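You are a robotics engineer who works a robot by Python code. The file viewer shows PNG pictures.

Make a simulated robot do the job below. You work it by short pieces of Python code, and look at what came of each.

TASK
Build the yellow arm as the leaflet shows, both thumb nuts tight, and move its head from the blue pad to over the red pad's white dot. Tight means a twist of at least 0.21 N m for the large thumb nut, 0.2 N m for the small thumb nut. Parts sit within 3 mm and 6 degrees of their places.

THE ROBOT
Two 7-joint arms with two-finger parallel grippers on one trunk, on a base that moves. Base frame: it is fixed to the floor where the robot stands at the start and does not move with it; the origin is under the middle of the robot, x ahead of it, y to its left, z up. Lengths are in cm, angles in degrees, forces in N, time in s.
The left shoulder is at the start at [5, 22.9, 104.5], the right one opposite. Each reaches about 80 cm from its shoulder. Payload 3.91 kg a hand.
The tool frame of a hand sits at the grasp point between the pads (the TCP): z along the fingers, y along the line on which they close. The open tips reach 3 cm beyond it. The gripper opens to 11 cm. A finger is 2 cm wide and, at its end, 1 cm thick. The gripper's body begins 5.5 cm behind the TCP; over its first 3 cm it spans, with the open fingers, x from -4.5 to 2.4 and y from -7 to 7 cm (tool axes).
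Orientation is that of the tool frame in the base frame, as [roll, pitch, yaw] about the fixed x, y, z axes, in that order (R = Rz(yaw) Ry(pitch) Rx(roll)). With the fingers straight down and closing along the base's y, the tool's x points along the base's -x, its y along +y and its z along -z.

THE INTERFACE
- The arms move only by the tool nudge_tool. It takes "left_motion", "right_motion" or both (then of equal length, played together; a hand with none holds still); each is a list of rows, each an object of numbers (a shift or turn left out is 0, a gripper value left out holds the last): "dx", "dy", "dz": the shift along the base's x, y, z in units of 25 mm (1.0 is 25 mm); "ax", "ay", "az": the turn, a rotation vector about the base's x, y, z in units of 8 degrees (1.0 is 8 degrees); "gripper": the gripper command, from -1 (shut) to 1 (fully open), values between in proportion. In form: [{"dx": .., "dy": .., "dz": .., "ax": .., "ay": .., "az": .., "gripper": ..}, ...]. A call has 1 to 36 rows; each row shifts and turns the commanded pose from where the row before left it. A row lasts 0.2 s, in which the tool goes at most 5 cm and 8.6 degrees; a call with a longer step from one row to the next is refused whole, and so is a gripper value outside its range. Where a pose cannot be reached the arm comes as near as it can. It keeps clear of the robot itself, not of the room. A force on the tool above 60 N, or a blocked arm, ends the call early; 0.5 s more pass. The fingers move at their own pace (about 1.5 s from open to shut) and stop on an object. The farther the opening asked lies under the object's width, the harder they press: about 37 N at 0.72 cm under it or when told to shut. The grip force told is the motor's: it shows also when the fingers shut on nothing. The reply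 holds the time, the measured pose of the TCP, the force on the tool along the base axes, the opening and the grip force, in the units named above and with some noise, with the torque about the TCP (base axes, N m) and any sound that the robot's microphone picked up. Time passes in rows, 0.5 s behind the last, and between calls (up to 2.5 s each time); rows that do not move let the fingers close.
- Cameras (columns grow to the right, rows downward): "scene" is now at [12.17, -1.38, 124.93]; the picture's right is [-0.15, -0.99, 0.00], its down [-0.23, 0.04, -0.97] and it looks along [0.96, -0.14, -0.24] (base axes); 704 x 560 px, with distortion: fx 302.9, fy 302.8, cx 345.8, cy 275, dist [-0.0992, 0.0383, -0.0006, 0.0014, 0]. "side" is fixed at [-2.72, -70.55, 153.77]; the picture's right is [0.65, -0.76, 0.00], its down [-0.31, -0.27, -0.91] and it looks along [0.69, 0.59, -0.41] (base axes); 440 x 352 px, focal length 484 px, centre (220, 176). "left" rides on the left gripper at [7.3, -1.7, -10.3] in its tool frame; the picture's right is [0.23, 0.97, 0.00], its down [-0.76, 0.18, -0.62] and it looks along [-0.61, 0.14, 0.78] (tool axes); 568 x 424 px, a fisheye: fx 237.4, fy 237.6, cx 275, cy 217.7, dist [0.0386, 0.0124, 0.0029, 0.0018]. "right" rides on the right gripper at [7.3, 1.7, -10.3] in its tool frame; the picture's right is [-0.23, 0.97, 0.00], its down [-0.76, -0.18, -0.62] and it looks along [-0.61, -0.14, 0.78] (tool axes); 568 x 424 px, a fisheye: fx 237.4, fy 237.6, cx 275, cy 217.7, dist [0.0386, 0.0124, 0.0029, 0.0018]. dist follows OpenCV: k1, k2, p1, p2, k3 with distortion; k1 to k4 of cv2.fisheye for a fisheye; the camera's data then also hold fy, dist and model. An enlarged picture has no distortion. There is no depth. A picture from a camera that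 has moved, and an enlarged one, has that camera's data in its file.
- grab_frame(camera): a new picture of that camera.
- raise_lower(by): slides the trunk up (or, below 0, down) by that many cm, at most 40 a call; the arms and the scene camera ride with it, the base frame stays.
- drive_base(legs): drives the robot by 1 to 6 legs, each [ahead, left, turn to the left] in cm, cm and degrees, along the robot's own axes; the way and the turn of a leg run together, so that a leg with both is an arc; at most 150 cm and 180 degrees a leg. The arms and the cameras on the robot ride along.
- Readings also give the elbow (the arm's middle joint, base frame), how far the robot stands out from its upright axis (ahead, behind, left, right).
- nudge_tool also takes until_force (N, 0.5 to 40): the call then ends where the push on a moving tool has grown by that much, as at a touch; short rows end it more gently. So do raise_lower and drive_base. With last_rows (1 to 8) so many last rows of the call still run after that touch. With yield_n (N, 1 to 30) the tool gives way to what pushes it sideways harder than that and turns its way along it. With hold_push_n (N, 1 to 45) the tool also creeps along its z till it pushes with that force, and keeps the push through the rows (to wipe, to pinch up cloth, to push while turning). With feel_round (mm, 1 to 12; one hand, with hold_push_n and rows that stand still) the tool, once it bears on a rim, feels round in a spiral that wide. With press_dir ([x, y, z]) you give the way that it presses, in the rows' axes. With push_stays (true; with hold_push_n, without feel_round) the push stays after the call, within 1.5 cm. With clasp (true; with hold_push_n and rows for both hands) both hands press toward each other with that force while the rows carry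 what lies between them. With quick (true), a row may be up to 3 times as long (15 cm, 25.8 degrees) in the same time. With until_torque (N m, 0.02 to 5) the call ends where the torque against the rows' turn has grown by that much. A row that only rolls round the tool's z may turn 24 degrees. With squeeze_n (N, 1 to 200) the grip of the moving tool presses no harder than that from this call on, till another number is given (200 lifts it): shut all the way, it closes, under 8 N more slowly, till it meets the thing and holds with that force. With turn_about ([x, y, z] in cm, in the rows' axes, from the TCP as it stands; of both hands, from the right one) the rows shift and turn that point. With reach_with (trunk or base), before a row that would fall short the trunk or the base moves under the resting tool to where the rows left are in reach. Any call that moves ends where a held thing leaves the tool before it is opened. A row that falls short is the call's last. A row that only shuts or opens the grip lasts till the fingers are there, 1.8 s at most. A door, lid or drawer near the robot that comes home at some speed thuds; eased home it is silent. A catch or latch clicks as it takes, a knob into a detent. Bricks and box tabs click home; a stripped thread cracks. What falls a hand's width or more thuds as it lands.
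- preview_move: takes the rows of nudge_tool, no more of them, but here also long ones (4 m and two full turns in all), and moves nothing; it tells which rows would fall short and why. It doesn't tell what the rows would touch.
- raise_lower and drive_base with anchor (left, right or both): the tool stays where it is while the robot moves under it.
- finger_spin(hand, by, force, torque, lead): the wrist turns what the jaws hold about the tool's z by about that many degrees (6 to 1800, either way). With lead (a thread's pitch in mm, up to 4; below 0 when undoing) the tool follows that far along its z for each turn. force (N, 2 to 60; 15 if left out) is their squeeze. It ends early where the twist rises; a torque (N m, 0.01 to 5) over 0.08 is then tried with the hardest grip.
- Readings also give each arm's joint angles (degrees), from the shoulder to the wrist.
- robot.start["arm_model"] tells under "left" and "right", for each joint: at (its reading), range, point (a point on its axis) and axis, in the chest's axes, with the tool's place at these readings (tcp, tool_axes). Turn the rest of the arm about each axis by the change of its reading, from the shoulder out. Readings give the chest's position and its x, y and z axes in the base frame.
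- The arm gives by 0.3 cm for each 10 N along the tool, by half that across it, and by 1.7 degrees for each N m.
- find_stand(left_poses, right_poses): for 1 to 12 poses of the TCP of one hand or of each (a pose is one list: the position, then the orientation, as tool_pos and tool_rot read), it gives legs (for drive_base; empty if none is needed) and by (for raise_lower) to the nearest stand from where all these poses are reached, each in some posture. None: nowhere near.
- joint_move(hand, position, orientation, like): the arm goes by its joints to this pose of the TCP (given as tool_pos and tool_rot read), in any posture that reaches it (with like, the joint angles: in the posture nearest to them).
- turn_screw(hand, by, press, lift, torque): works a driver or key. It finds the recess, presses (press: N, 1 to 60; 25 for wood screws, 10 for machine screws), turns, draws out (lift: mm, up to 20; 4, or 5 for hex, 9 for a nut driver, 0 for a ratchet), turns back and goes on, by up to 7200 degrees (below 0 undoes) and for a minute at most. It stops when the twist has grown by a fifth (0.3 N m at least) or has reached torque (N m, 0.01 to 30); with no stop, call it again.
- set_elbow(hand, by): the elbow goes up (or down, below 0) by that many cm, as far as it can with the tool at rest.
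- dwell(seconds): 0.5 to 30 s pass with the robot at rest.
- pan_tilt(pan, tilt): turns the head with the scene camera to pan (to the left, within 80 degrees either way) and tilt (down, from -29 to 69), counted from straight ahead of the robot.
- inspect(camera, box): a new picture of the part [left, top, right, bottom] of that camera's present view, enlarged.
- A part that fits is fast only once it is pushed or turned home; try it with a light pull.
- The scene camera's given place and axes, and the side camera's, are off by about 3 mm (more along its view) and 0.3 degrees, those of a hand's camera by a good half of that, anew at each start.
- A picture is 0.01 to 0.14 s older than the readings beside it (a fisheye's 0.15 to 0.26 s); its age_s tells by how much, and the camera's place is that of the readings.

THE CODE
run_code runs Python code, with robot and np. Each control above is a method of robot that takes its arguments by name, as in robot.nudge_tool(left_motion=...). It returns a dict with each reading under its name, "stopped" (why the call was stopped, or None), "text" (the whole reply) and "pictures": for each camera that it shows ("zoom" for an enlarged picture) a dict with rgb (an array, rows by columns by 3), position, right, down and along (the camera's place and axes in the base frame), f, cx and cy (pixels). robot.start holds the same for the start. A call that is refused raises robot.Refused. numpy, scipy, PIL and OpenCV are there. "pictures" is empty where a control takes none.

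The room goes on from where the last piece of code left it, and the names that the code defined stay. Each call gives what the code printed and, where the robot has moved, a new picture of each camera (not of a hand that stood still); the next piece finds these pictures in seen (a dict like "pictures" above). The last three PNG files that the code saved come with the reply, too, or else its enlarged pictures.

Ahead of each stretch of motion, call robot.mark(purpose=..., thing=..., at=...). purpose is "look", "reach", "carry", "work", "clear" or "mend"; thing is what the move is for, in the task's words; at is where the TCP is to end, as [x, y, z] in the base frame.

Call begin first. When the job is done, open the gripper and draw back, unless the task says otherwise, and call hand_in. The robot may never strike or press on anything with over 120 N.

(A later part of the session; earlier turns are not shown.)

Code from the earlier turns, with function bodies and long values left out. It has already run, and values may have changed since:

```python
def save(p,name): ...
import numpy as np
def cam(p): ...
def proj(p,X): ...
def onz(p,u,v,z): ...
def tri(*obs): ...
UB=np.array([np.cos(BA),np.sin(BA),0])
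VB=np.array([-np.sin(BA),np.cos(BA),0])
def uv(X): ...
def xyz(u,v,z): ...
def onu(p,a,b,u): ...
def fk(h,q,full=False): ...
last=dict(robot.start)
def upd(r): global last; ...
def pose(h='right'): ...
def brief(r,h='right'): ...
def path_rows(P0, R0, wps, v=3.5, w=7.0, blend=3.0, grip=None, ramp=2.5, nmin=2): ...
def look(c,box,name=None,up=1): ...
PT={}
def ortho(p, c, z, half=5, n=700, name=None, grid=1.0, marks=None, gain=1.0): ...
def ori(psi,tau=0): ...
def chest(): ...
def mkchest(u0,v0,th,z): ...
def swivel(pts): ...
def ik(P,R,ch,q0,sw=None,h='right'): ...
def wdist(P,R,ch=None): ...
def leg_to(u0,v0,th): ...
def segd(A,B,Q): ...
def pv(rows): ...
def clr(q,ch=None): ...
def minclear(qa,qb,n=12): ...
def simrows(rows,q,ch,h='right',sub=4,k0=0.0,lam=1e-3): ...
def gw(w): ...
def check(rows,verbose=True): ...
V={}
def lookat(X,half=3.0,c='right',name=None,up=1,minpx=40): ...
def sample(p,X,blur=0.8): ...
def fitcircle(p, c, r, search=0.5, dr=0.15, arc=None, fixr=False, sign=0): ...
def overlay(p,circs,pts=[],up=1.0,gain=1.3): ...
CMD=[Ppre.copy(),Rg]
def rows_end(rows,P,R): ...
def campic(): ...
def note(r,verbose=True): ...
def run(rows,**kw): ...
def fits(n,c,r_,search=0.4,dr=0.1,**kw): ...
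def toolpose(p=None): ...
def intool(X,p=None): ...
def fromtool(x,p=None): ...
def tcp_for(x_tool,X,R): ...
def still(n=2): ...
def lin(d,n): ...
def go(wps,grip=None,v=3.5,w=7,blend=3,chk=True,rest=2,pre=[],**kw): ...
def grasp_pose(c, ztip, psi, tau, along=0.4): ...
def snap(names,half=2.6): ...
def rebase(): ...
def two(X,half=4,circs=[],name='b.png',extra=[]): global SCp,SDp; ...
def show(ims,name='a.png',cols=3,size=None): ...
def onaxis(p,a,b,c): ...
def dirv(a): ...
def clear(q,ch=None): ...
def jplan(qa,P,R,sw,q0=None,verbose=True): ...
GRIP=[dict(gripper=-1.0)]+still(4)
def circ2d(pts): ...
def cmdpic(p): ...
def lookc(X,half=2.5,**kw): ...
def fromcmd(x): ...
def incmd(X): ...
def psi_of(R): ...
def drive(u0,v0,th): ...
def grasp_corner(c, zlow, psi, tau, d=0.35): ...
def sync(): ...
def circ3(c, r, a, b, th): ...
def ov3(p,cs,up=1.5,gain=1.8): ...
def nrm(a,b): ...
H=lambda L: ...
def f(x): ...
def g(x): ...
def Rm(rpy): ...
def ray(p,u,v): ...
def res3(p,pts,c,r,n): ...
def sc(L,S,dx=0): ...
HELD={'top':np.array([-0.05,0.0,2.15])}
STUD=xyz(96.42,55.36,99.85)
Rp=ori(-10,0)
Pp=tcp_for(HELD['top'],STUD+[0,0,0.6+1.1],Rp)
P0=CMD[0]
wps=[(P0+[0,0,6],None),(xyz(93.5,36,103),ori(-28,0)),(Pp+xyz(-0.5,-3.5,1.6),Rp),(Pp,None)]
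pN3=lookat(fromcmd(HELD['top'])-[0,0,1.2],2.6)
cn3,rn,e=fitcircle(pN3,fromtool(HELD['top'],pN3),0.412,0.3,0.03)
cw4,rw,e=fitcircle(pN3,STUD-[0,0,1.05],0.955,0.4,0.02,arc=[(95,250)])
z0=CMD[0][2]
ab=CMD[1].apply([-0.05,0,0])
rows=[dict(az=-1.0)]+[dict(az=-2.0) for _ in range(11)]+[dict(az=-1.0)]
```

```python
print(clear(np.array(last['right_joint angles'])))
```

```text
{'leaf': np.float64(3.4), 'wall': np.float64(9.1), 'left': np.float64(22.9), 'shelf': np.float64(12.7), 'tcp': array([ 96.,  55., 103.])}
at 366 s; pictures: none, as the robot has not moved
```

```python
r=run(lin(xyz(0.08,-0.01,0),1))
r=robot.set_elbow(hand='right',by=3);note(r);print(clear(np.array(last['right_joint angles'])))
r=robot.finger_spin(hand='right',by=1440,force=15,torque=0.27,lead=1.0);note(r);sync()
print(psi_of(CMD[1]),clear(np.array(last['right_joint angles'])))
two(STUD,3,extra=[overlay(lookat(STUD,2.6),[])])
```

```text
t 366.5 uv [ 96.53  55.24 102.66] meas-cmd [-0.04 -0.02 -0.08] rot err [-0.02  0.    0.  ] cam-cmd(tool) [  7.19   1.69 -10.34] F [ 3.15 -0.24  4.7 ] M [-0.08 -0.14 -0.02] w 2.49 gf 37.0
   q [65.7, 53.1, -32.4, 48.2, -127.1, 105.9, 73.8] elbow [ 77.39  33.4  114.6 ] chest z 121.14 stopped: None
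t 367.6 uv [ 96.52  55.25 102.67] meas-cmd [-0.05 -0.01 -0.07] rot err [-0.05 -0.09 -0.1 ] cam-cmd(tool) [  7.17   1.77 -10.23] F [ 3.44 -0.58  2.7 ] M [-0.06 -0.09  0.02] w 2.49 gf 37.0
   q [73.6, 57.9, -53.9, 48.3, -111.5, 100.1, 77.4] elbow [ 77.89  32.05 116.99] chest z 120.96 stopped: None
{'leaf': np.float64(6.2), 'wall': np.float64(9.1), 'left': np.float64(22.9), 'shelf': np.float64(12.8), 'tcp': array([ 96.,  55., 103.])}
t 435.1 uv [ 96.55  55.43 102.25] meas-cmd [-0.03  0.17 -0.49] rot err [  0.7   -0.29 -70.3 ] cam-cmd(tool) [ 0.58  7.44 -9.82] F [ 0.75 -0.12  0.  ] M [ 0.01 -0.01 -0.03] w 3.93 gf 0.0
   q [72.2, 58.3, -53.0, 49.8, -111.8, 99.4, 148.3] elbow [ 78.38  31.67 116.77] chest z 120.96 stopped: None
   >> fingers rolled: 1150.0
   >> strokes: 7
88.13950156080696 {'leaf': np.float64(6.2), 'wall': np.float64(10.5), 'left': np.float64(25.7), 'shelf': np.float64(13.3), 'tcp': array([ 96.,  55., 102.])}
scaled 0.7711038961038961
at 435 s; pictures: scene, right, side, b.png
```

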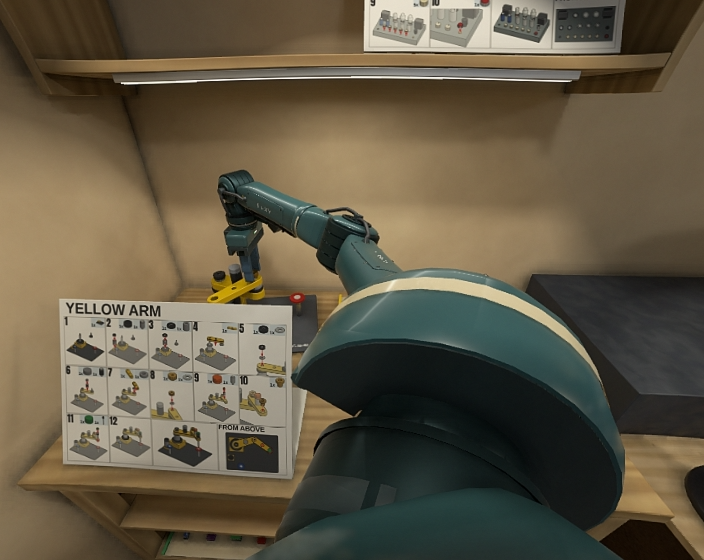

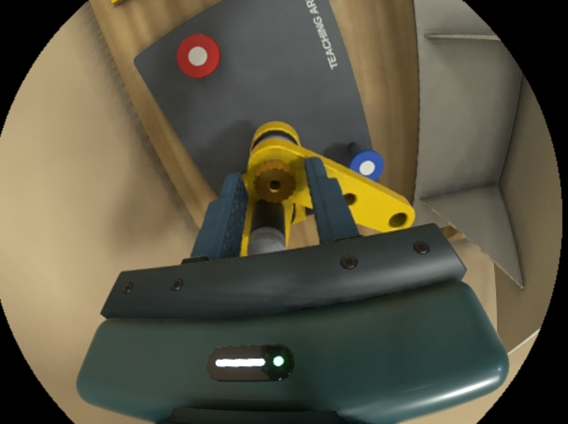

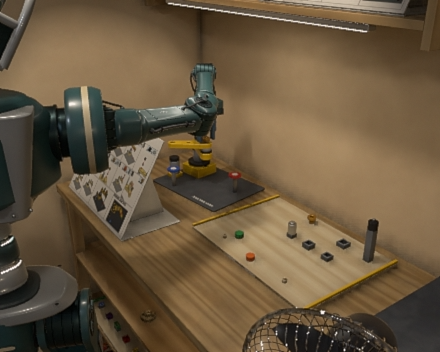

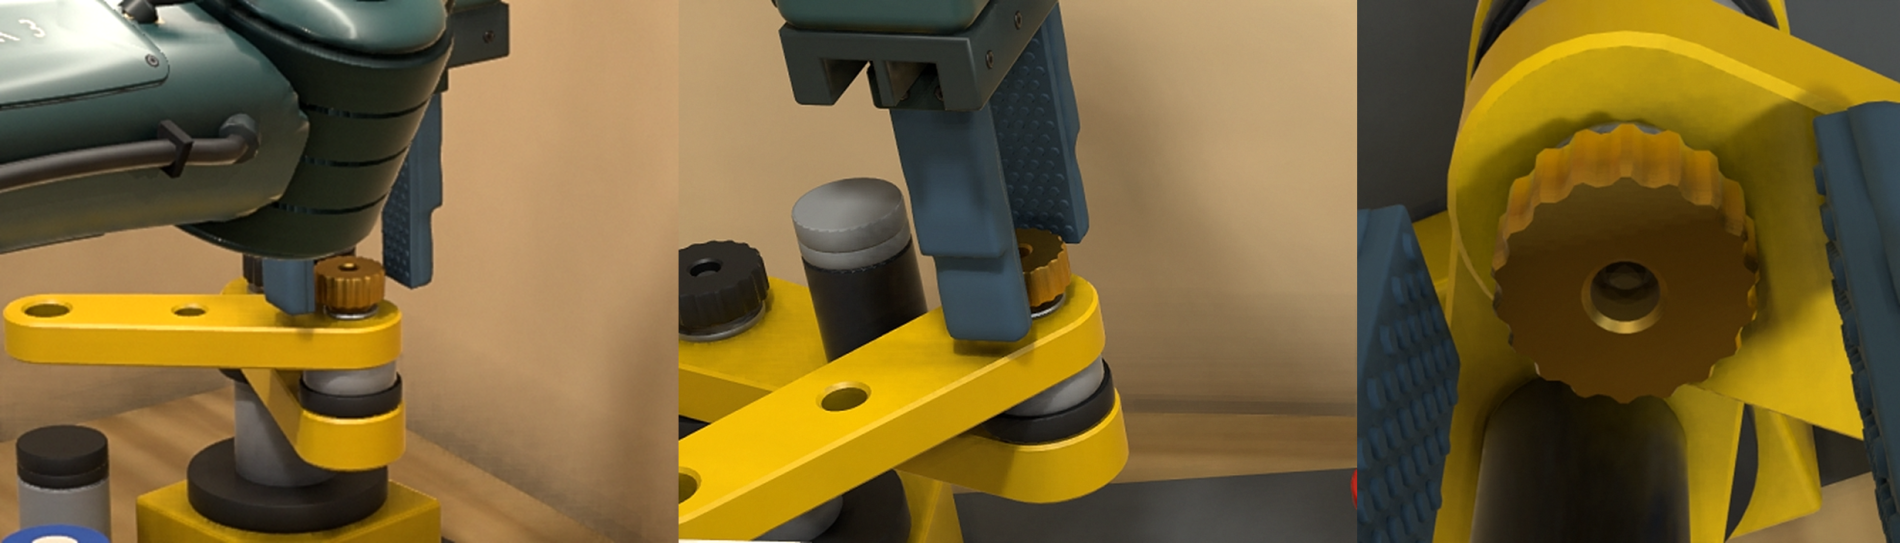

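```python
print(last['text'][-300:])
pN4=lookat(STUD,2.2)
for zz in [2.0,2.15,2.3]:
    cn4,rn,e=fitcircle(pN4,fromtool([0,0,zz],pN4),0.412,0.35,0.04);print(uv(cn4),round(rn,3),round(e,4),intool(cn4,pN4))
print('lean',uv(CMD[1].as_matrix()[:,2]*57.3),uv(CMD[0]))
cn4,rn,e=fitcircle(pN4,fromtool([0,0,2.15],pN4),0.412,0.35,0.04)
show([overlay(pN4,[(cn4,rn),(cn4,1.26),(cn4-[0,0,1.1],1.26)],gain=1.6)],'a.png',size=800)
```

```text
trunk travel left (down, up): [-43.0, 7.3]
robot x, y, heading: [30.96, 20.27, 55.9]
stands out: [55.5, 29.5, 59.7, 63.4]
chest position: [31.0, 20.28, 120.96]
chest axes: [[0.5605, 0.8282, 0.0], [-0.8282, 0.5605, 0.0], [0.0, 0.0, 1.0]]
head pan, tilt: [-67.9, 32.0]
fingers rolled: 1150.0
strokes: 7
[ 96.44  55.29 100.31] 0.393 0.0077 [ 0.09 -0.02  2.  ]
[ 96.46  55.38 100.16] 0.398 0.008 [ 0.   -0.04  2.15]
[ 96.49  55.46 100.01] 0.402 0.0075 [-0.09 -0.06  2.3 ]
lean [  0.72   0.21 -57.3 ] [ 96.47  55.4  102.28]
at 435 s; pictures: a.png
```

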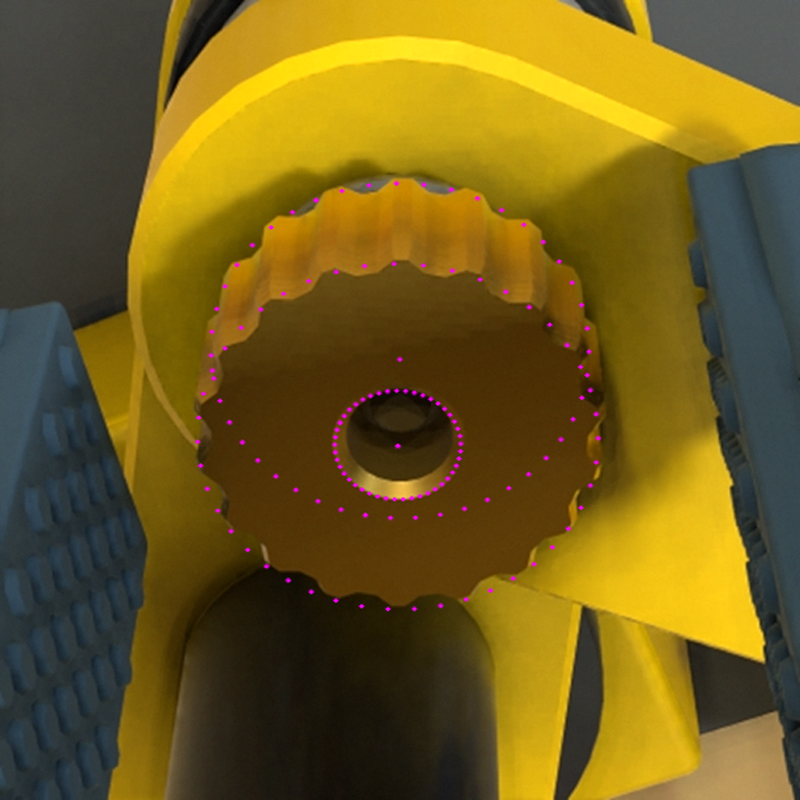

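```python
X=fromcmd([0.02,-0.03,2.4]);R1=ori(psi_of(CMD[1]),0);P1=tcp_for([0,0,2.4],X,R1)
r=run(path_rows(*CMD,[(P1,R1)],nmin=1)[:2])
r=robot.finger_spin(hand='right',by=1440,force=15,torque=0.27,lead=1.0);note(r);sync()
print(psi_of(CMD[1]),clear(np.array(last['right_joint angles'])),'lean',uv(CMD[1].as_matrix()[:,2]*57.3))
two(STUD,3,extra=[overlay(lookat(STUD,2.6),[])])
```

```text
t 435.7 uv [ 96.38  55.4  102.29] meas-cmd [-0.15  0.01  0.01] rot err [ 0.2  -0.11 -0.04] cam-cmd(tool) [  7.33   1.83 -10.27] F [ 0.51 -0.39 -0.6 ] M [0.   0.02 0.04] w 3.93 gf 0.1
   q [72.6, 57.9, -53.0, 48.4, -111.6, 99.8, 147.6] elbow [ 78.25  31.84 116.87] chest z 120.96 stopped: None
t 477.1 uv [ 96.55  55.38 102.19] meas-cmd [ 0.02 -0.01 -0.09] rot err [ -0.13   0.17 170.16] cam-cmd(tool) [ -6.94  -2.77 -10.1 ] F [ 0.73 -0.44  0.5 ] M [-0.01 -0.05  0.04] w 4.02 gf 0.1
   q [76.8, 58.9, -62.7, 48.1, -105.9, 97.2, -21.8] elbow [ 78.17  31.65 117.83] chest z 120.96 stopped: the twist at the wrist rose to the torque asked for
   >> fingers rolled: 184.0
   >> strokes: 5
   >> stopped: the twist at the wrist rose to the torque asked for
-101.63403385822774 {'leaf': np.float64(6.9), 'wall': np.float64(10.5), 'left': np.float64(20.4), 'shelf': np.float64(13.5), 'tcp': array([ 96.,  55., 102.])} lean [  0.05  -0.07 -57.3 ]
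scaled 0.7711038961038961
at 477 s; pictures: scene, right, side, b.png
```

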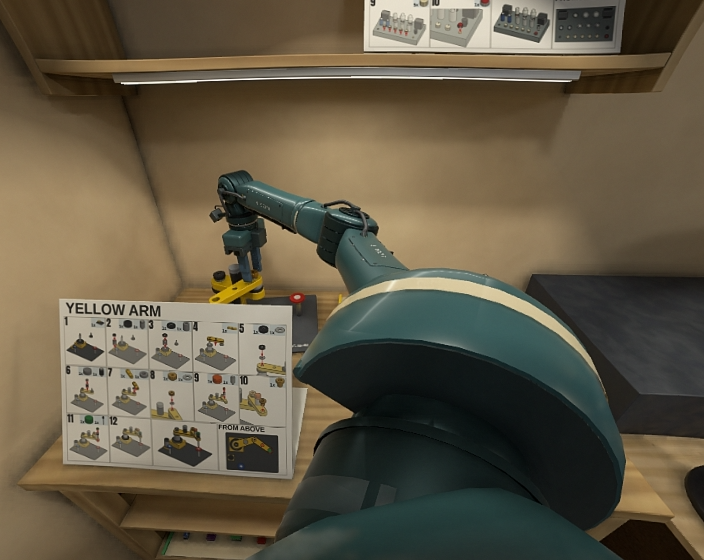

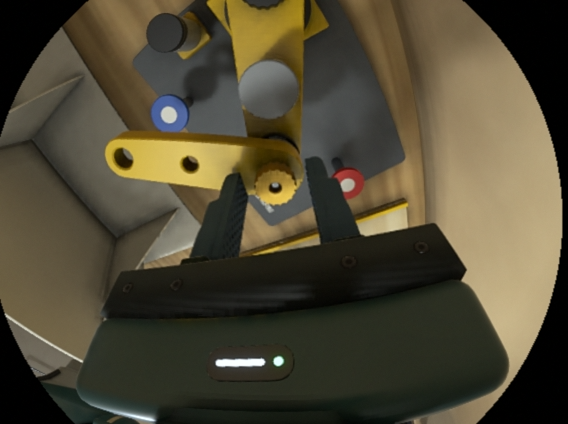

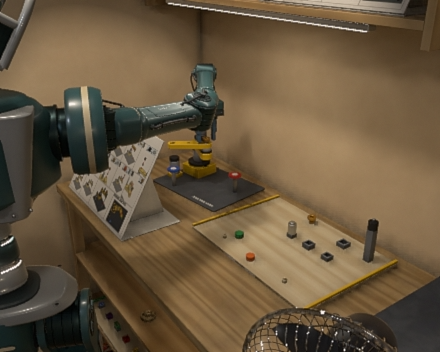

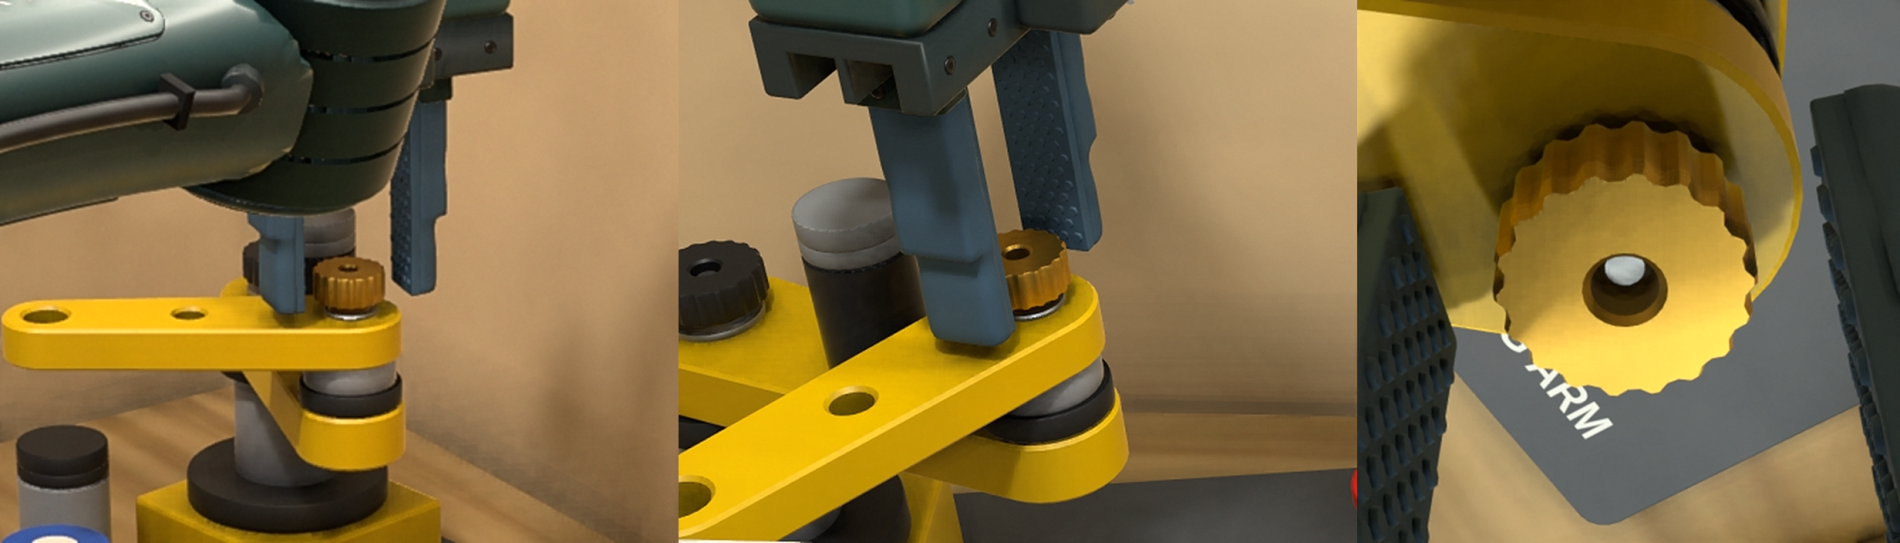

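```python
def crop(p_,X,h,gain=1.5):
    q=proj(p_,X);x0,y0=max(0,int(q[0]-h)),max(0,int(q[1]-h))
    return np.clip(p_['rgb'][y0:y0+2*h,x0:x0+2*h]*gain,0,255).astype(np.uint8)
X=xyz(96.45,55.35,99.3)
pa=lookat(X,1.0,c='scene');pb=lookat(X,1.0,c='side')
show([crop(pa,X,110),crop(pb,X,60)],'a.png',size=880)
pN5=lookat(STUD,2.2)
show([overlay(pN5,[],gain=1.4),V['nutS'][1]['rgb']],'b.png',size=800)
```

```text
at 477 s; pictures: a.png, b.png
```

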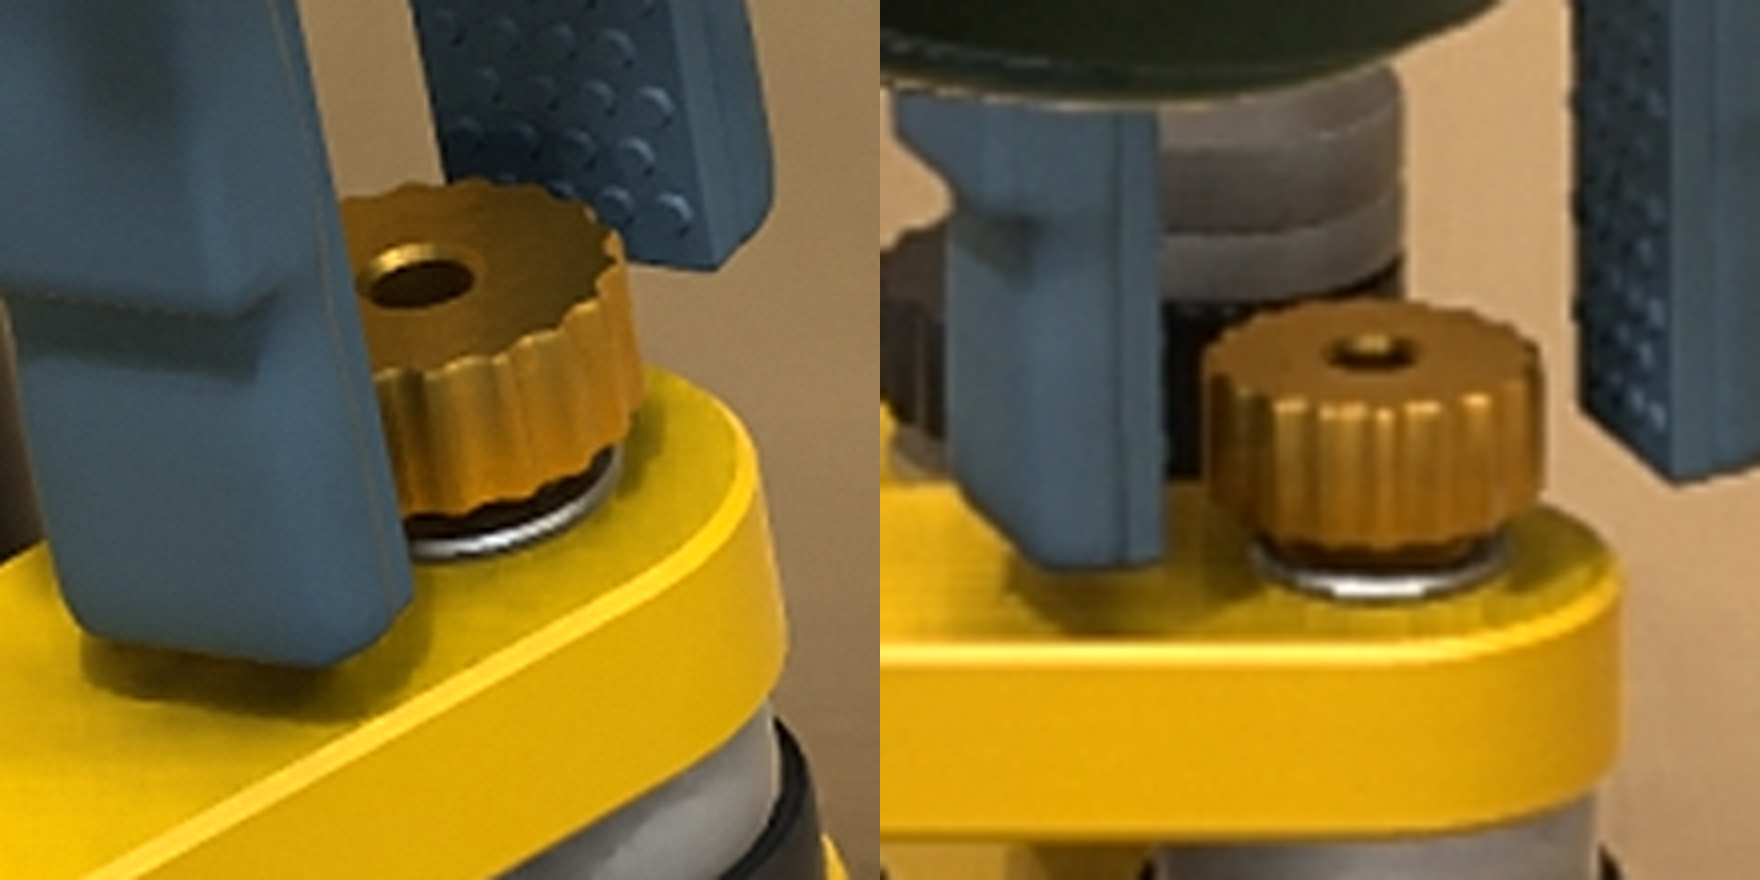

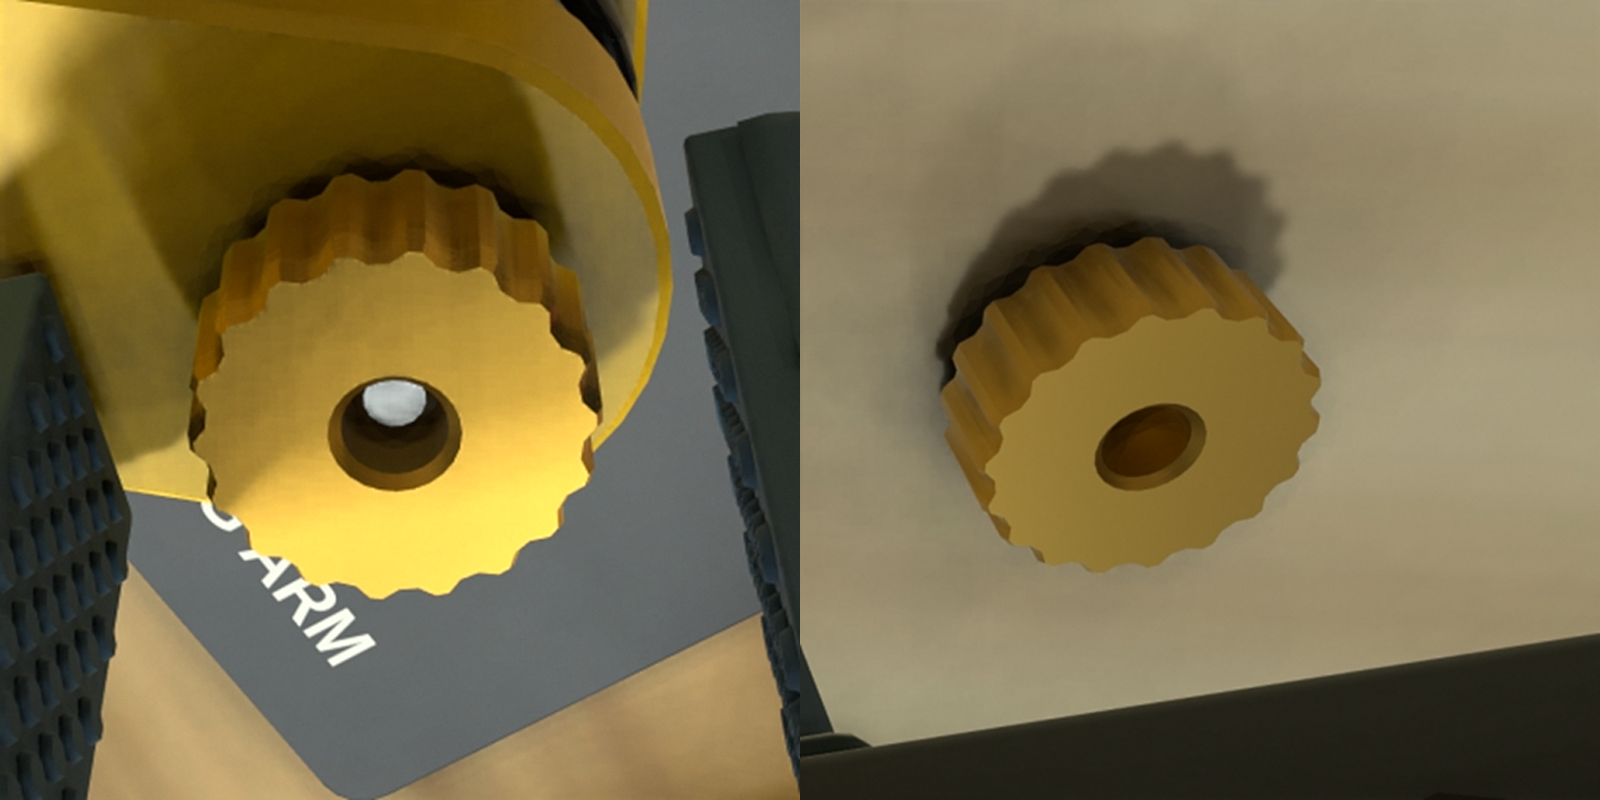

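```python
ST=xyz(96.45,55.35,98.6)
for k,d,r0 in [('M',5.8,0.685),('E',11.0,0.93)]:
    X=ST+dirv(145)*d;p_=lookat(X,2.2);V['L2'+k]=[p_]
    c_,r_,e=fitcircle(p_,X,r0,0.6,0.03);d_=uv(c_-ST);print(k,uv(c_),round(r_,3),e,'dir',np.degrees(np.arctan2(d_[1],d_[0])),np.hypot(*d_[:2]))
    PT['L2'+k]=c_
pc=lookat(xyz(98.5,60.8,100.3),2.4);c_,r_,e=fitcircle(pc,xyz(98.5,60.8,100.4),1.44,0.5,0.05);print('cap',uv(c_),r_,e)
cn5,rn,e=fitcircle(pN5,xyz(96.45,55.35,100.2),0.412,0.4,0.03);print('nut',uv(cn5),rn)
pb_=lookat(xyz(87.5,62,89.05),2.5);cb,rb,e=fitcircle(pb_,xyz(87.5,62,89.05),0.9,0.6,0.05);print('blue',uv(cb),rb,e)
pr_=lookat(xyz(101.4,46.2,89.05),2.5);cr,rr_,e=fitcircle(pr_,xyz(101.4,46.2,89.05),0.9,0.6,0.05);print('red',uv(cr),rr_,e)
show([overlay(V['L2M'][0],[(PT['L2M'],0.685)]),overlay(V['L2E'][0],[(PT['L2E'],0.93)]),overlay(pc,[(c_,r_)]),overlay(pb_,[(cb,rb)]),overlay(pr_,[(cr,rr_)])],'a.png')
```

```text
M [91.68 58.66 98.6 ] 0.682 0.0014272315691913153 dir 145.27921449418463 5.809250327853504
E [87.39 61.51 98.6 ] 0.924 0.0049692274913309175 dir 145.77059310656472 10.952800909197505
cap [ 98.54  60.81 100.4 ] 1.4787490456963646 0.0033964656428134574
nut [ 96.43  55.43 100.2 ] 0.4101378144115307
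blue [87.5  62.04 89.05] 0.8975039882902434 0.001006027834240455
red [101.47  46.15  89.05] 0.901634889772682 0.001368091703258524
at 477 s; pictures: a.png
```

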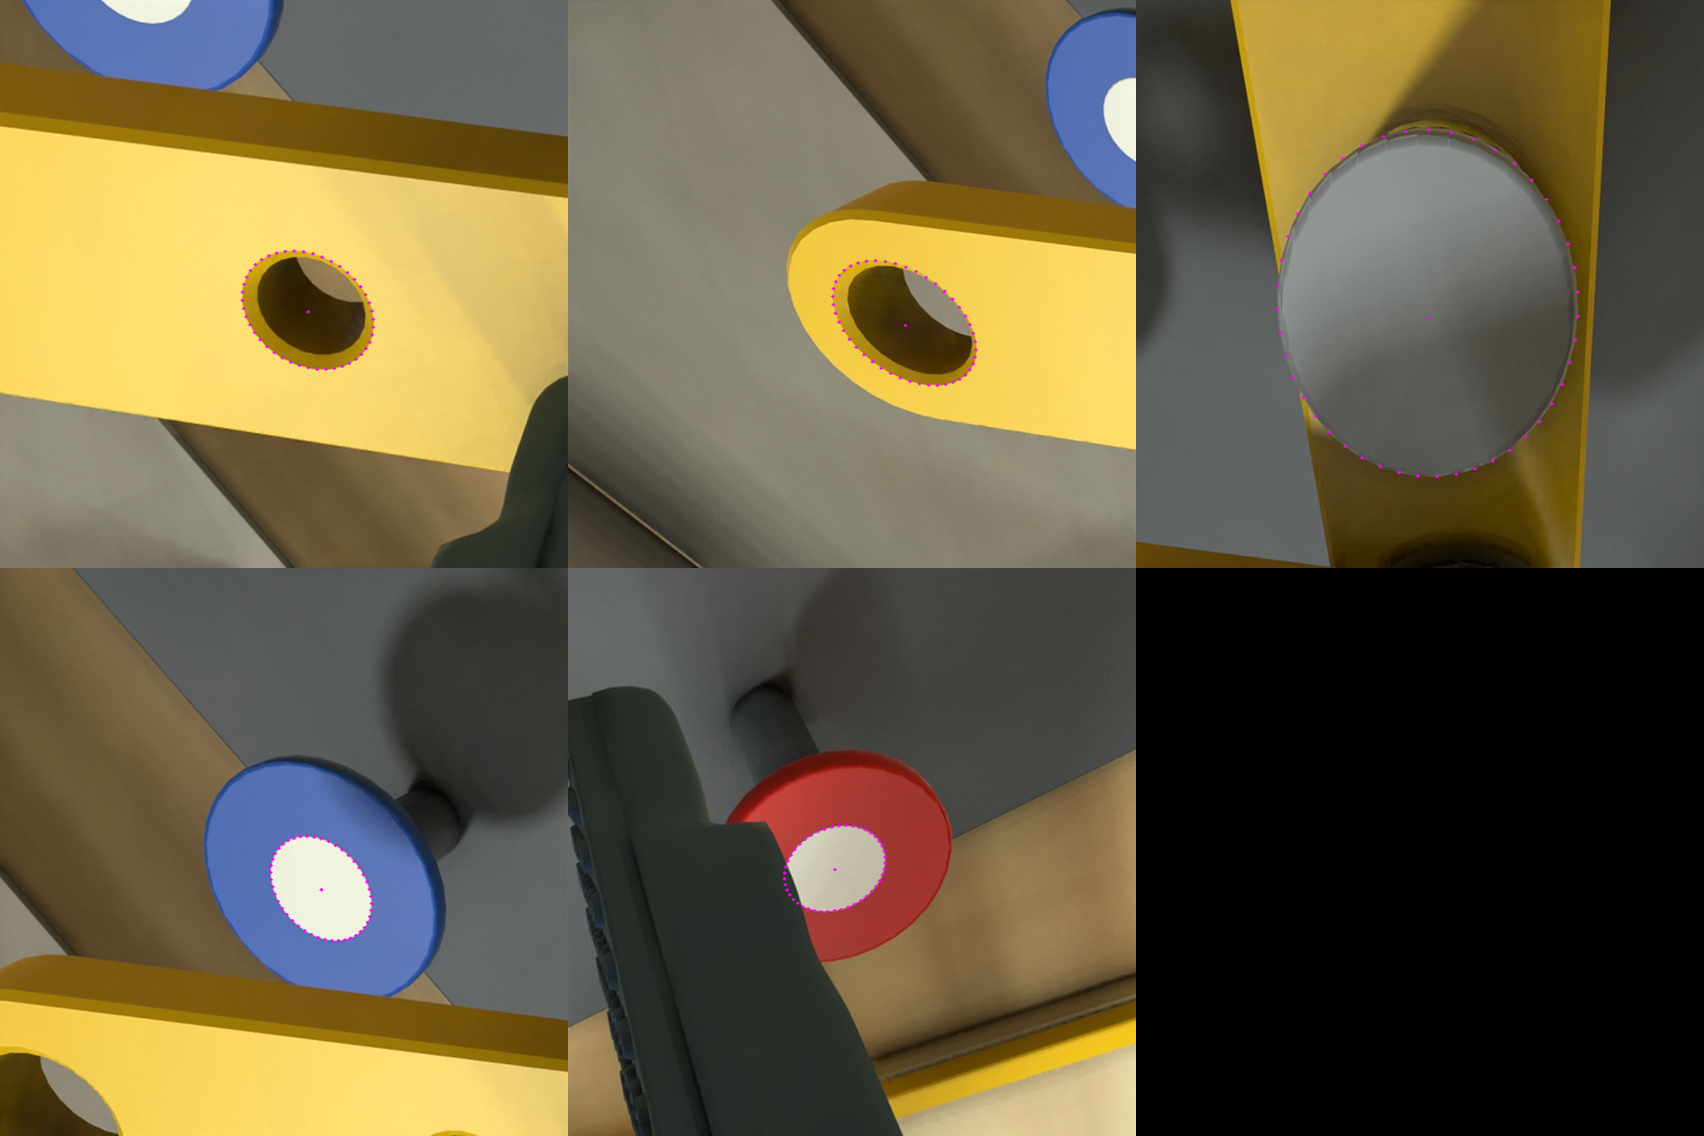

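```python
def linkdir():
    p_=lookat(PT['L2E'],2.2);c_,r_,e=fitcircle(p_,PT['L2E'],0.925,0.7,0.02);d_=uv(c_-ST);return round(np.degrees(np.arctan2(d_[1],d_[0])),1),uv(c_)
def nutang(p,c,r=1.22):
    th=np.radians(np.arange(0,360,1.0));X=c+r*(np.cos(th)[:,None]*UB+np.sin(th)[:,None]*VB)
    im=sample(p,X[None],0.8)[0].sum(-1);im=im-np.convolve(np.r_[im[-20:],im,im[:20]],np.ones(21)/21,'same')[20:-20]
    out=[]
    for k in (18,):
        zc=(im*np.exp(-1j*k*th)).sum();out.append((round(float(-np.degrees(np.angle(zc))/k),1),round(abs(zc)/360,1)))
    return out
print(intool(cn5,pN5),nutang(pN5,cn5))
r=run(GRIP)
print(linkdir())
pN6=lookat(STUD,2.2);cn6,rn,e=fitcircle(pN6,xyz(96.45,55.35,100.2),0.412,0.4,0.03);print(nutang(pN6,cn6))
r=run([dict(az=-0.0625) for _ in range(16)]+still(2),until_torque=0.25)
print(linkdir(),psi_of(pose()[1]))
pN7=lookat(STUD,2.2);cn7,rn,e=fitcircle(pN7,xyz(96.45,55.35,100.2),0.412,0.4,0.03);print(nutang(pN7,cn7))
show([overlay(pN6,[]),overlay(pN7,[])],'a.png',size=700)
```

```text
[0.   0.01 1.9 ] [(0.3, np.float64(43.9))]
t 478.7 uv [ 96.55  55.38 102.19] meas-cmd [ 0.06 -0.03  0.04] rot err [-0.04 -0.03 -0.07] cam-cmd(tool) [  7.3    1.61 -10.24] F [0.29 0.07 0.7 ] M [-0.05  0.02 -0.02] w 2.48 gf 36.8
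   q [76.8, 58.9, -62.7, 48.1, -105.9, 97.2, -21.8] elbow [ 78.17  31.65 117.83] chest z 120.96 stopped: None
(np.float64(145.8), array([87.4 , 61.51, 98.6 ]))
[(-0.1, np.float64(42.0))]
t 482.4 uv [ 96.55  55.38 102.19] meas-cmd [ 0.06 -0.03  0.04] rot err [ 0.14 -0.09  3.03] cam-cmd(tool) [  7.39   1.24 -10.24] F [-0.05  1.02 -0.5 ] M [ 0.01  0.02 -0.02] w 2.48 gf 36.0
   q [76.7, 58.9, -62.4, 48.1, -106.1, 97.3, -17.0] elbow [ 78.17  31.65 117.83] chest z 120.96 stopped: stopped in row 13 (right hand): the torque grew by the amount asked; the commanded pose is now the measured one
   >> stopped in row 13 (right hand): the torque grew by the amount asked; the commanded pose is now the measured one
(np.float64(142.4), array([87.83, 61.99, 98.6 ])) -106.60000000000001
[(-5.3, np.float64(37.6))]
at 482 s; pictures: scene, right, side, a.png
```

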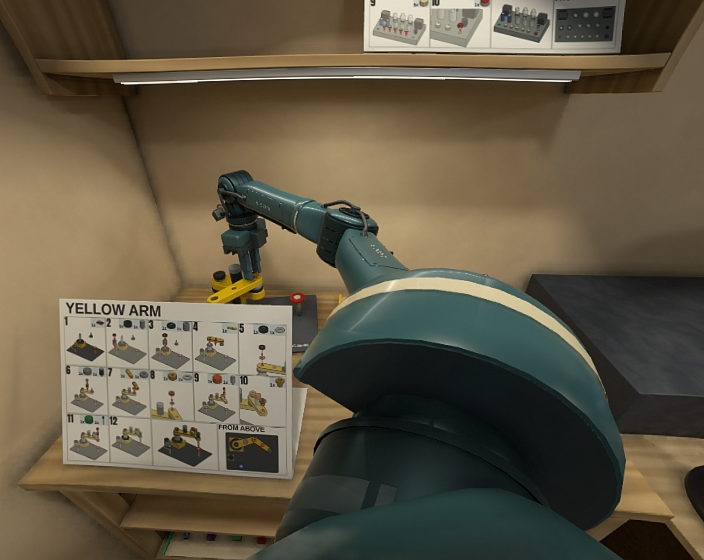

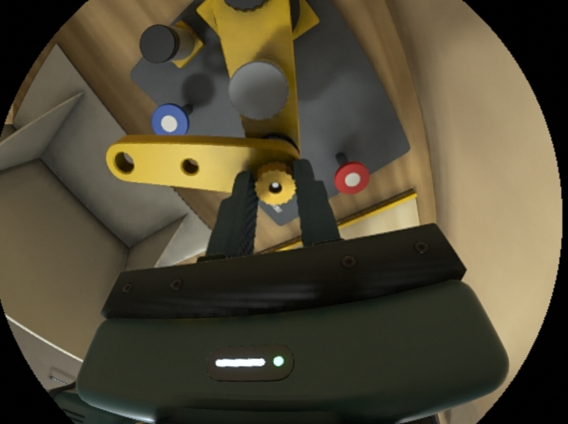

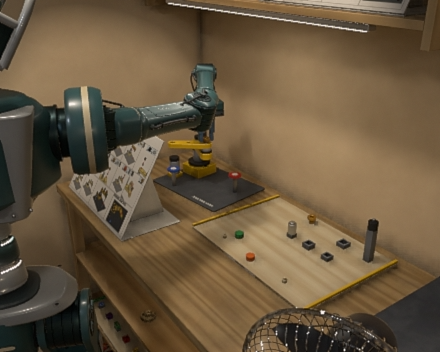

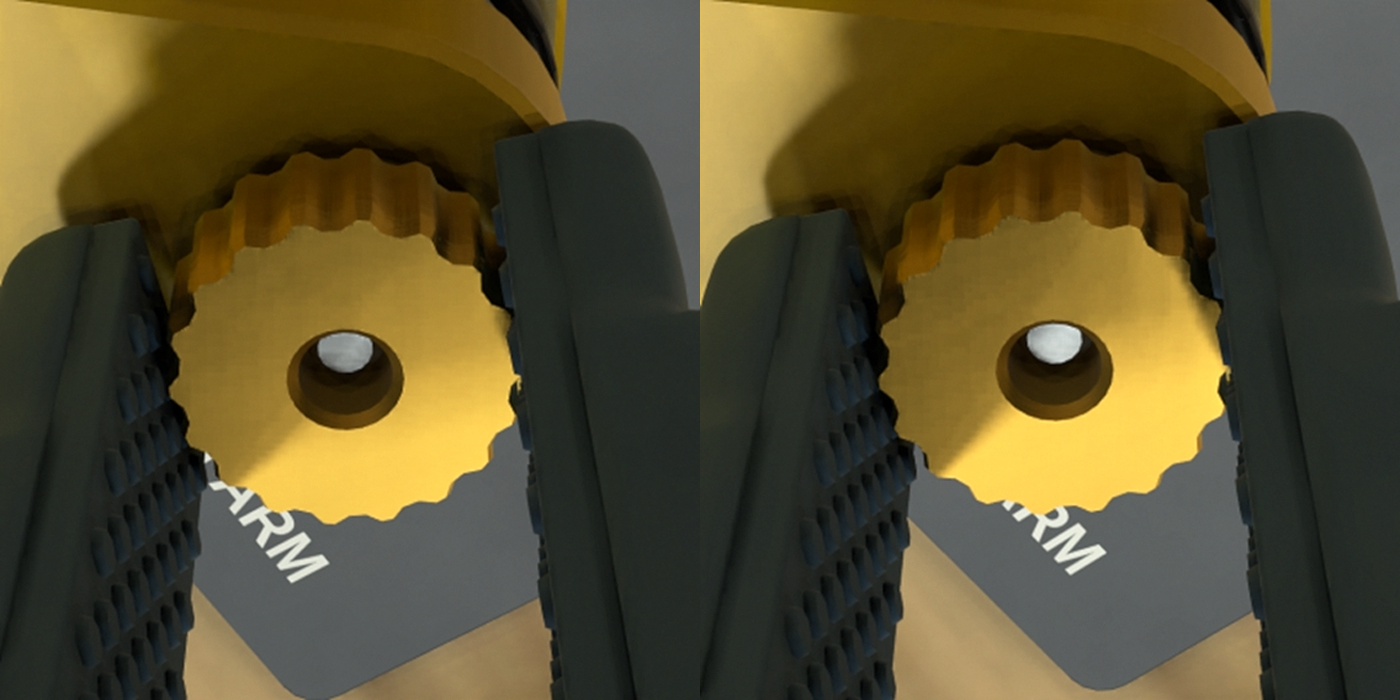

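```python
sync();P0,R0c=CMD
cm,rm_,e=fitcircle(V['motorS'][0],xyz(97.35,14.2,87.6),0.66,0.6,0.08);print(uv(cm),rm_,e)
M=xyz(97.35,14.2,87.6) if e>0.01 else cm
robot.mark(purpose='clear',thing='small thumb nut',at=list(P0+[0,0,3.5]))
r=run([dict(gripper=gw(3.9))])
psi=-75
robot.mark(purpose='reach',thing='small motor',at=list(M+[0,0,1.0]))
wps=[(P0+[0,0,3.6],None),(xyz(96.5,42,104.5),ori(-95,0)),(M+xyz(0,2.5,10),ori(psi,0)),(M+[0,0,5.0],None)]
r=go(wps,v=3.6,w=7.5,blend=2.5);sync()
pM1=lookat(M-[0,0,1.0],3.0)
cm1,rm1,e=fitcircle(pM1,M,0.66,0.5,0.08);print(uv(cm1),rm1,e,intool(cm1,pM1))
print('tri',[uv(x) if i==0 else x for i,x in enumerate(tri((pM1,*proj(pM1,cm1)),(V['motorS'][0],*proj(V['motorS'][0],cm))))])
V['bush']=[lookat(xyz(107.3,16.3,84.5),2.8)]
show([overlay(V['motorS'][0],[(cm,rm_)]),overlay(pM1,[(cm1,rm1)]),V['bush'][0]['rgb']],'a.png')
two(xyz(92,58.8,99),5)
```

```text
[97.41 14.03 87.6 ] 0.7281568757475468 0.00804465735571444
t 483.0 uv [ 96.55  55.38 102.19] meas-cmd [ 0.03 -0.03  0.05] rot err [-0.03  0.02 -0.09] cam-cmd(tool) [  7.32   1.63 -10.23] F [ 0.44  0.32 -0.9 ] M [ 0.02 -0.   -0.02] w 3.89 gf 0.1
   q [76.7, 58.9, -62.4, 48.1, -106.1, 97.3, -17.0] elbow [ 78.17  31.65 117.83] chest z 120.96 stopped: None
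rows 19 clear {'leaf': 6.9, 'wall': 9.7, 'left': 20.8, 'shelf': 10.1} maxerr 0.0 q end [  66.  114. -101.   75.  -70.   62.  -80.]
preview: every row is in reach
t 486.9 uv [97.23 14.15 92.69] meas-cmd [-0.18  0.13  0.09] rot err [0.1  0.03 0.2 ] cam-cmd(tool) [  7.39   1.66 -10.36] F [ 1.   -0.68  0.3 ] M [ 0.05 -0.01  0.04] w 3.89 gf 0.1
   q [65.2, 114.3, -100.1, 75.0, -69.7, 61.8, -80.6] elbow [ 72.25   4.56 125.2 ] chest z 120.87 stopped: None
[97.48 14.1  87.6 ] 0.7380210480652809 0.006244998915885434 [-0.07  0.1   5.07]
tri [array([97.45, 14.17, 87.73]), [0.02, 0.02]]
at 487 s; pictures: scene, right, side, a.png, b.png
```

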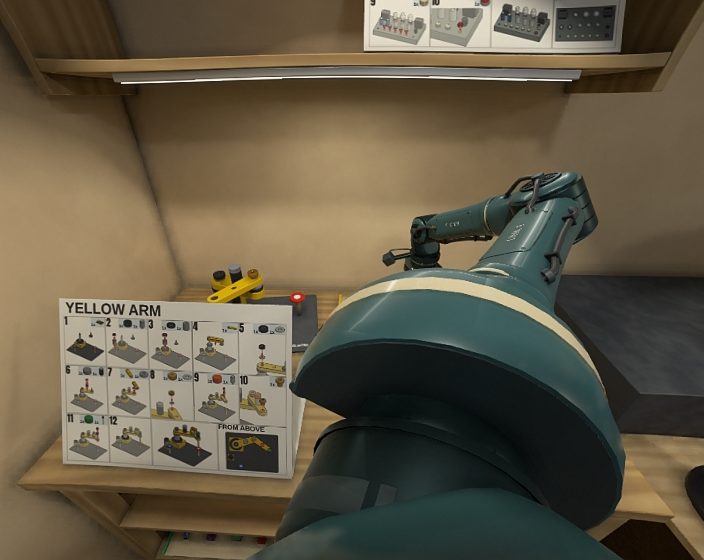

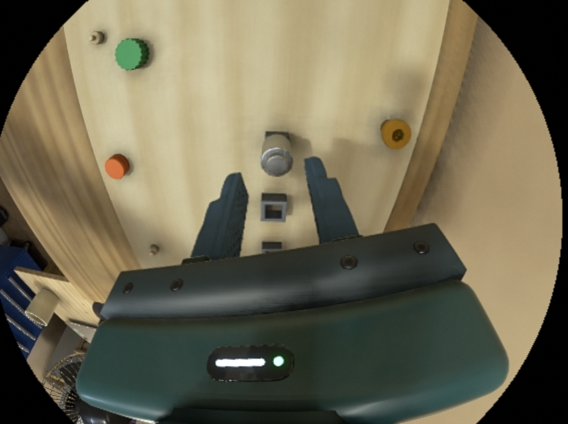

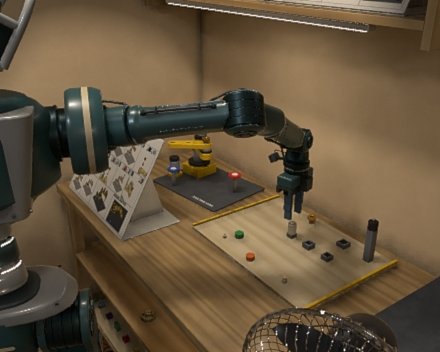

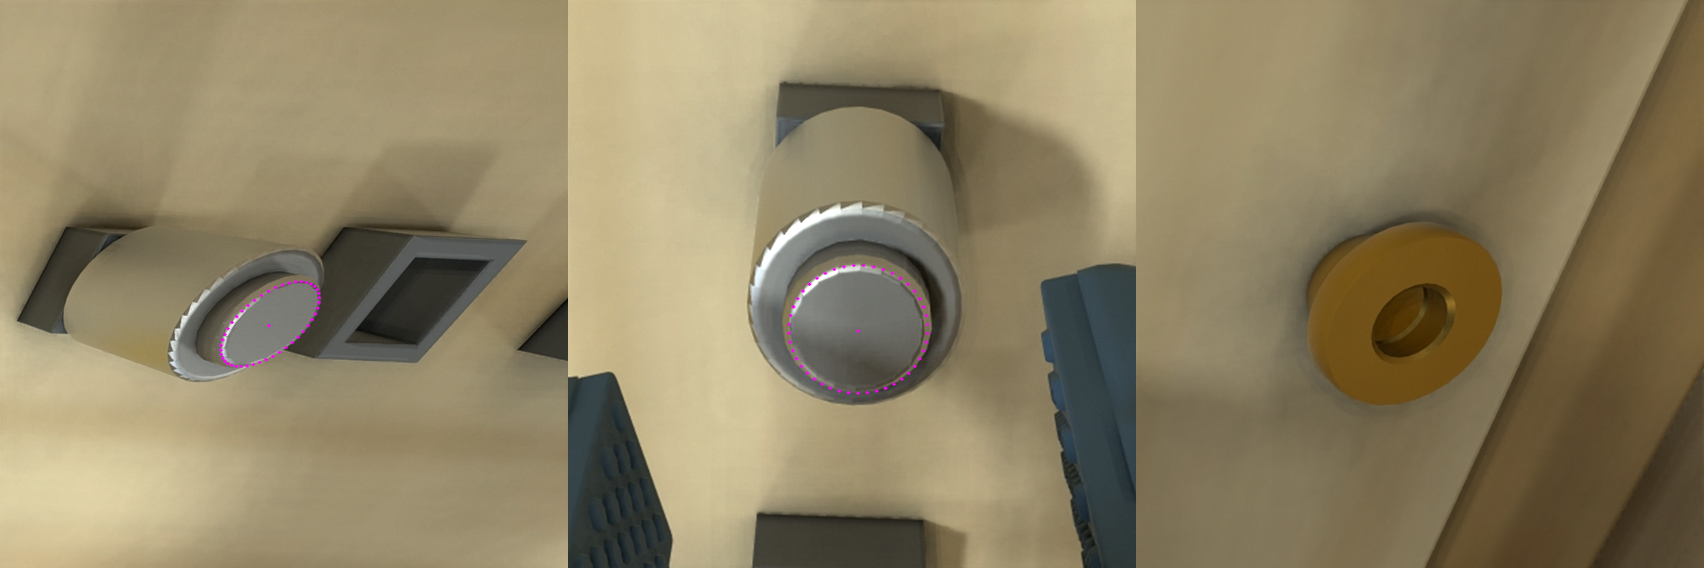

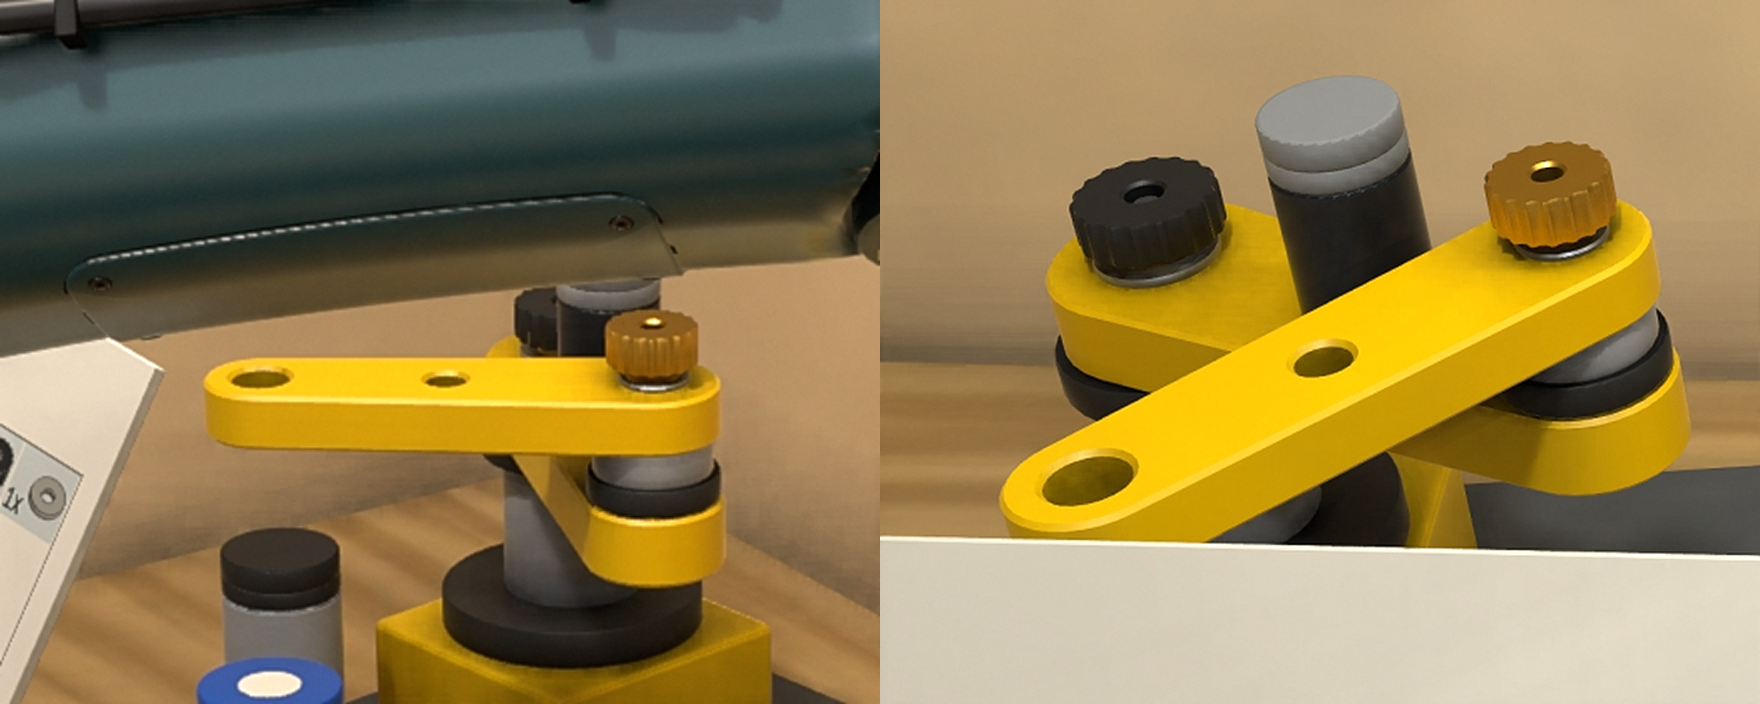

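```python
cm1,rm1,e=fitcircle(pM1,xyz(97.46,14.17,87.72),0.73,0.2,0.05)
Mc=(fromcmd(intool(cm1,pM1))+xyz(97.45,14.17,87.72))/2;print(uv(Mc))
G=np.array([Mc[0],Mc[1],88.3])
r=go([(G+[0,0,2.5],ori(psi,0)),(G,None)],v=1.5,blend=0.8,rest=1)
r=run(GRIP)
pM2=lookat(M-[0,0,1.5],3.0)
cm2,rm2,e=fitcircle(pM2,xyz(97.46,14.17,87.72),0.73,0.3,0.05);print(uv(cm2),rm2,e,intool(cm2,pM2))
V['bush'].append(lookat(xyz(107.3,16.3,84.5),2.8))
show([overlay(pM2,[(cm2,rm2),(cm2-[0,0,0.65],1.18),(cm2-[0,0,3.6],1.18)])],'a.png',size=800)
```

```text
[97.42 14.2  87.72]
rows 7 clear {'leaf': 25.9, 'wall': 9.6, 'left': 56.3, 'shelf': 16.6} maxerr 0.0 q end [  67.  110. -109.   71.  -66.   55.  -82.]
preview: every row is in reach
t 488.5 uv [97.44 14.15 88.32] meas-cmd [ 0.01 -0.05  0.02] rot err [0.07 0.12 0.2 ] cam-cmd(tool) [  7.15   1.8  -10.24] F [0.82 0.   0.5 ] M [-0.02  0.04 -0.02] w 3.89 gf 0.0
   q [66.3, 109.5, -108.9, 71.1, -65.5, 54.9, -82.8] elbow [ 73.76   6.29 123.69] chest z 120.87 stopped: None
t 490.1 uv [97.45 14.16 88.33] meas-cmd [ 0.02 -0.05  0.03] rot err [0.1  0.03 0.2 ] cam-cmd(tool) [  7.15   1.8  -10.25] F [0.44 0.32 0.8 ] M [-0.01  0.01 -0.01] w 2.25 gf 37.0
   q [66.3, 109.5, -108.9, 71.1, -65.5, 54.9, -82.8] elbow [ 73.76   6.29 123.69] chest z 120.87 stopped: None
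[97.57 14.16 87.72] 0.7237170996625177 0.009004392105903716 [ 0.04 -0.01  0.53]
at 490 s; pictures: scene, right, side, a.png
```

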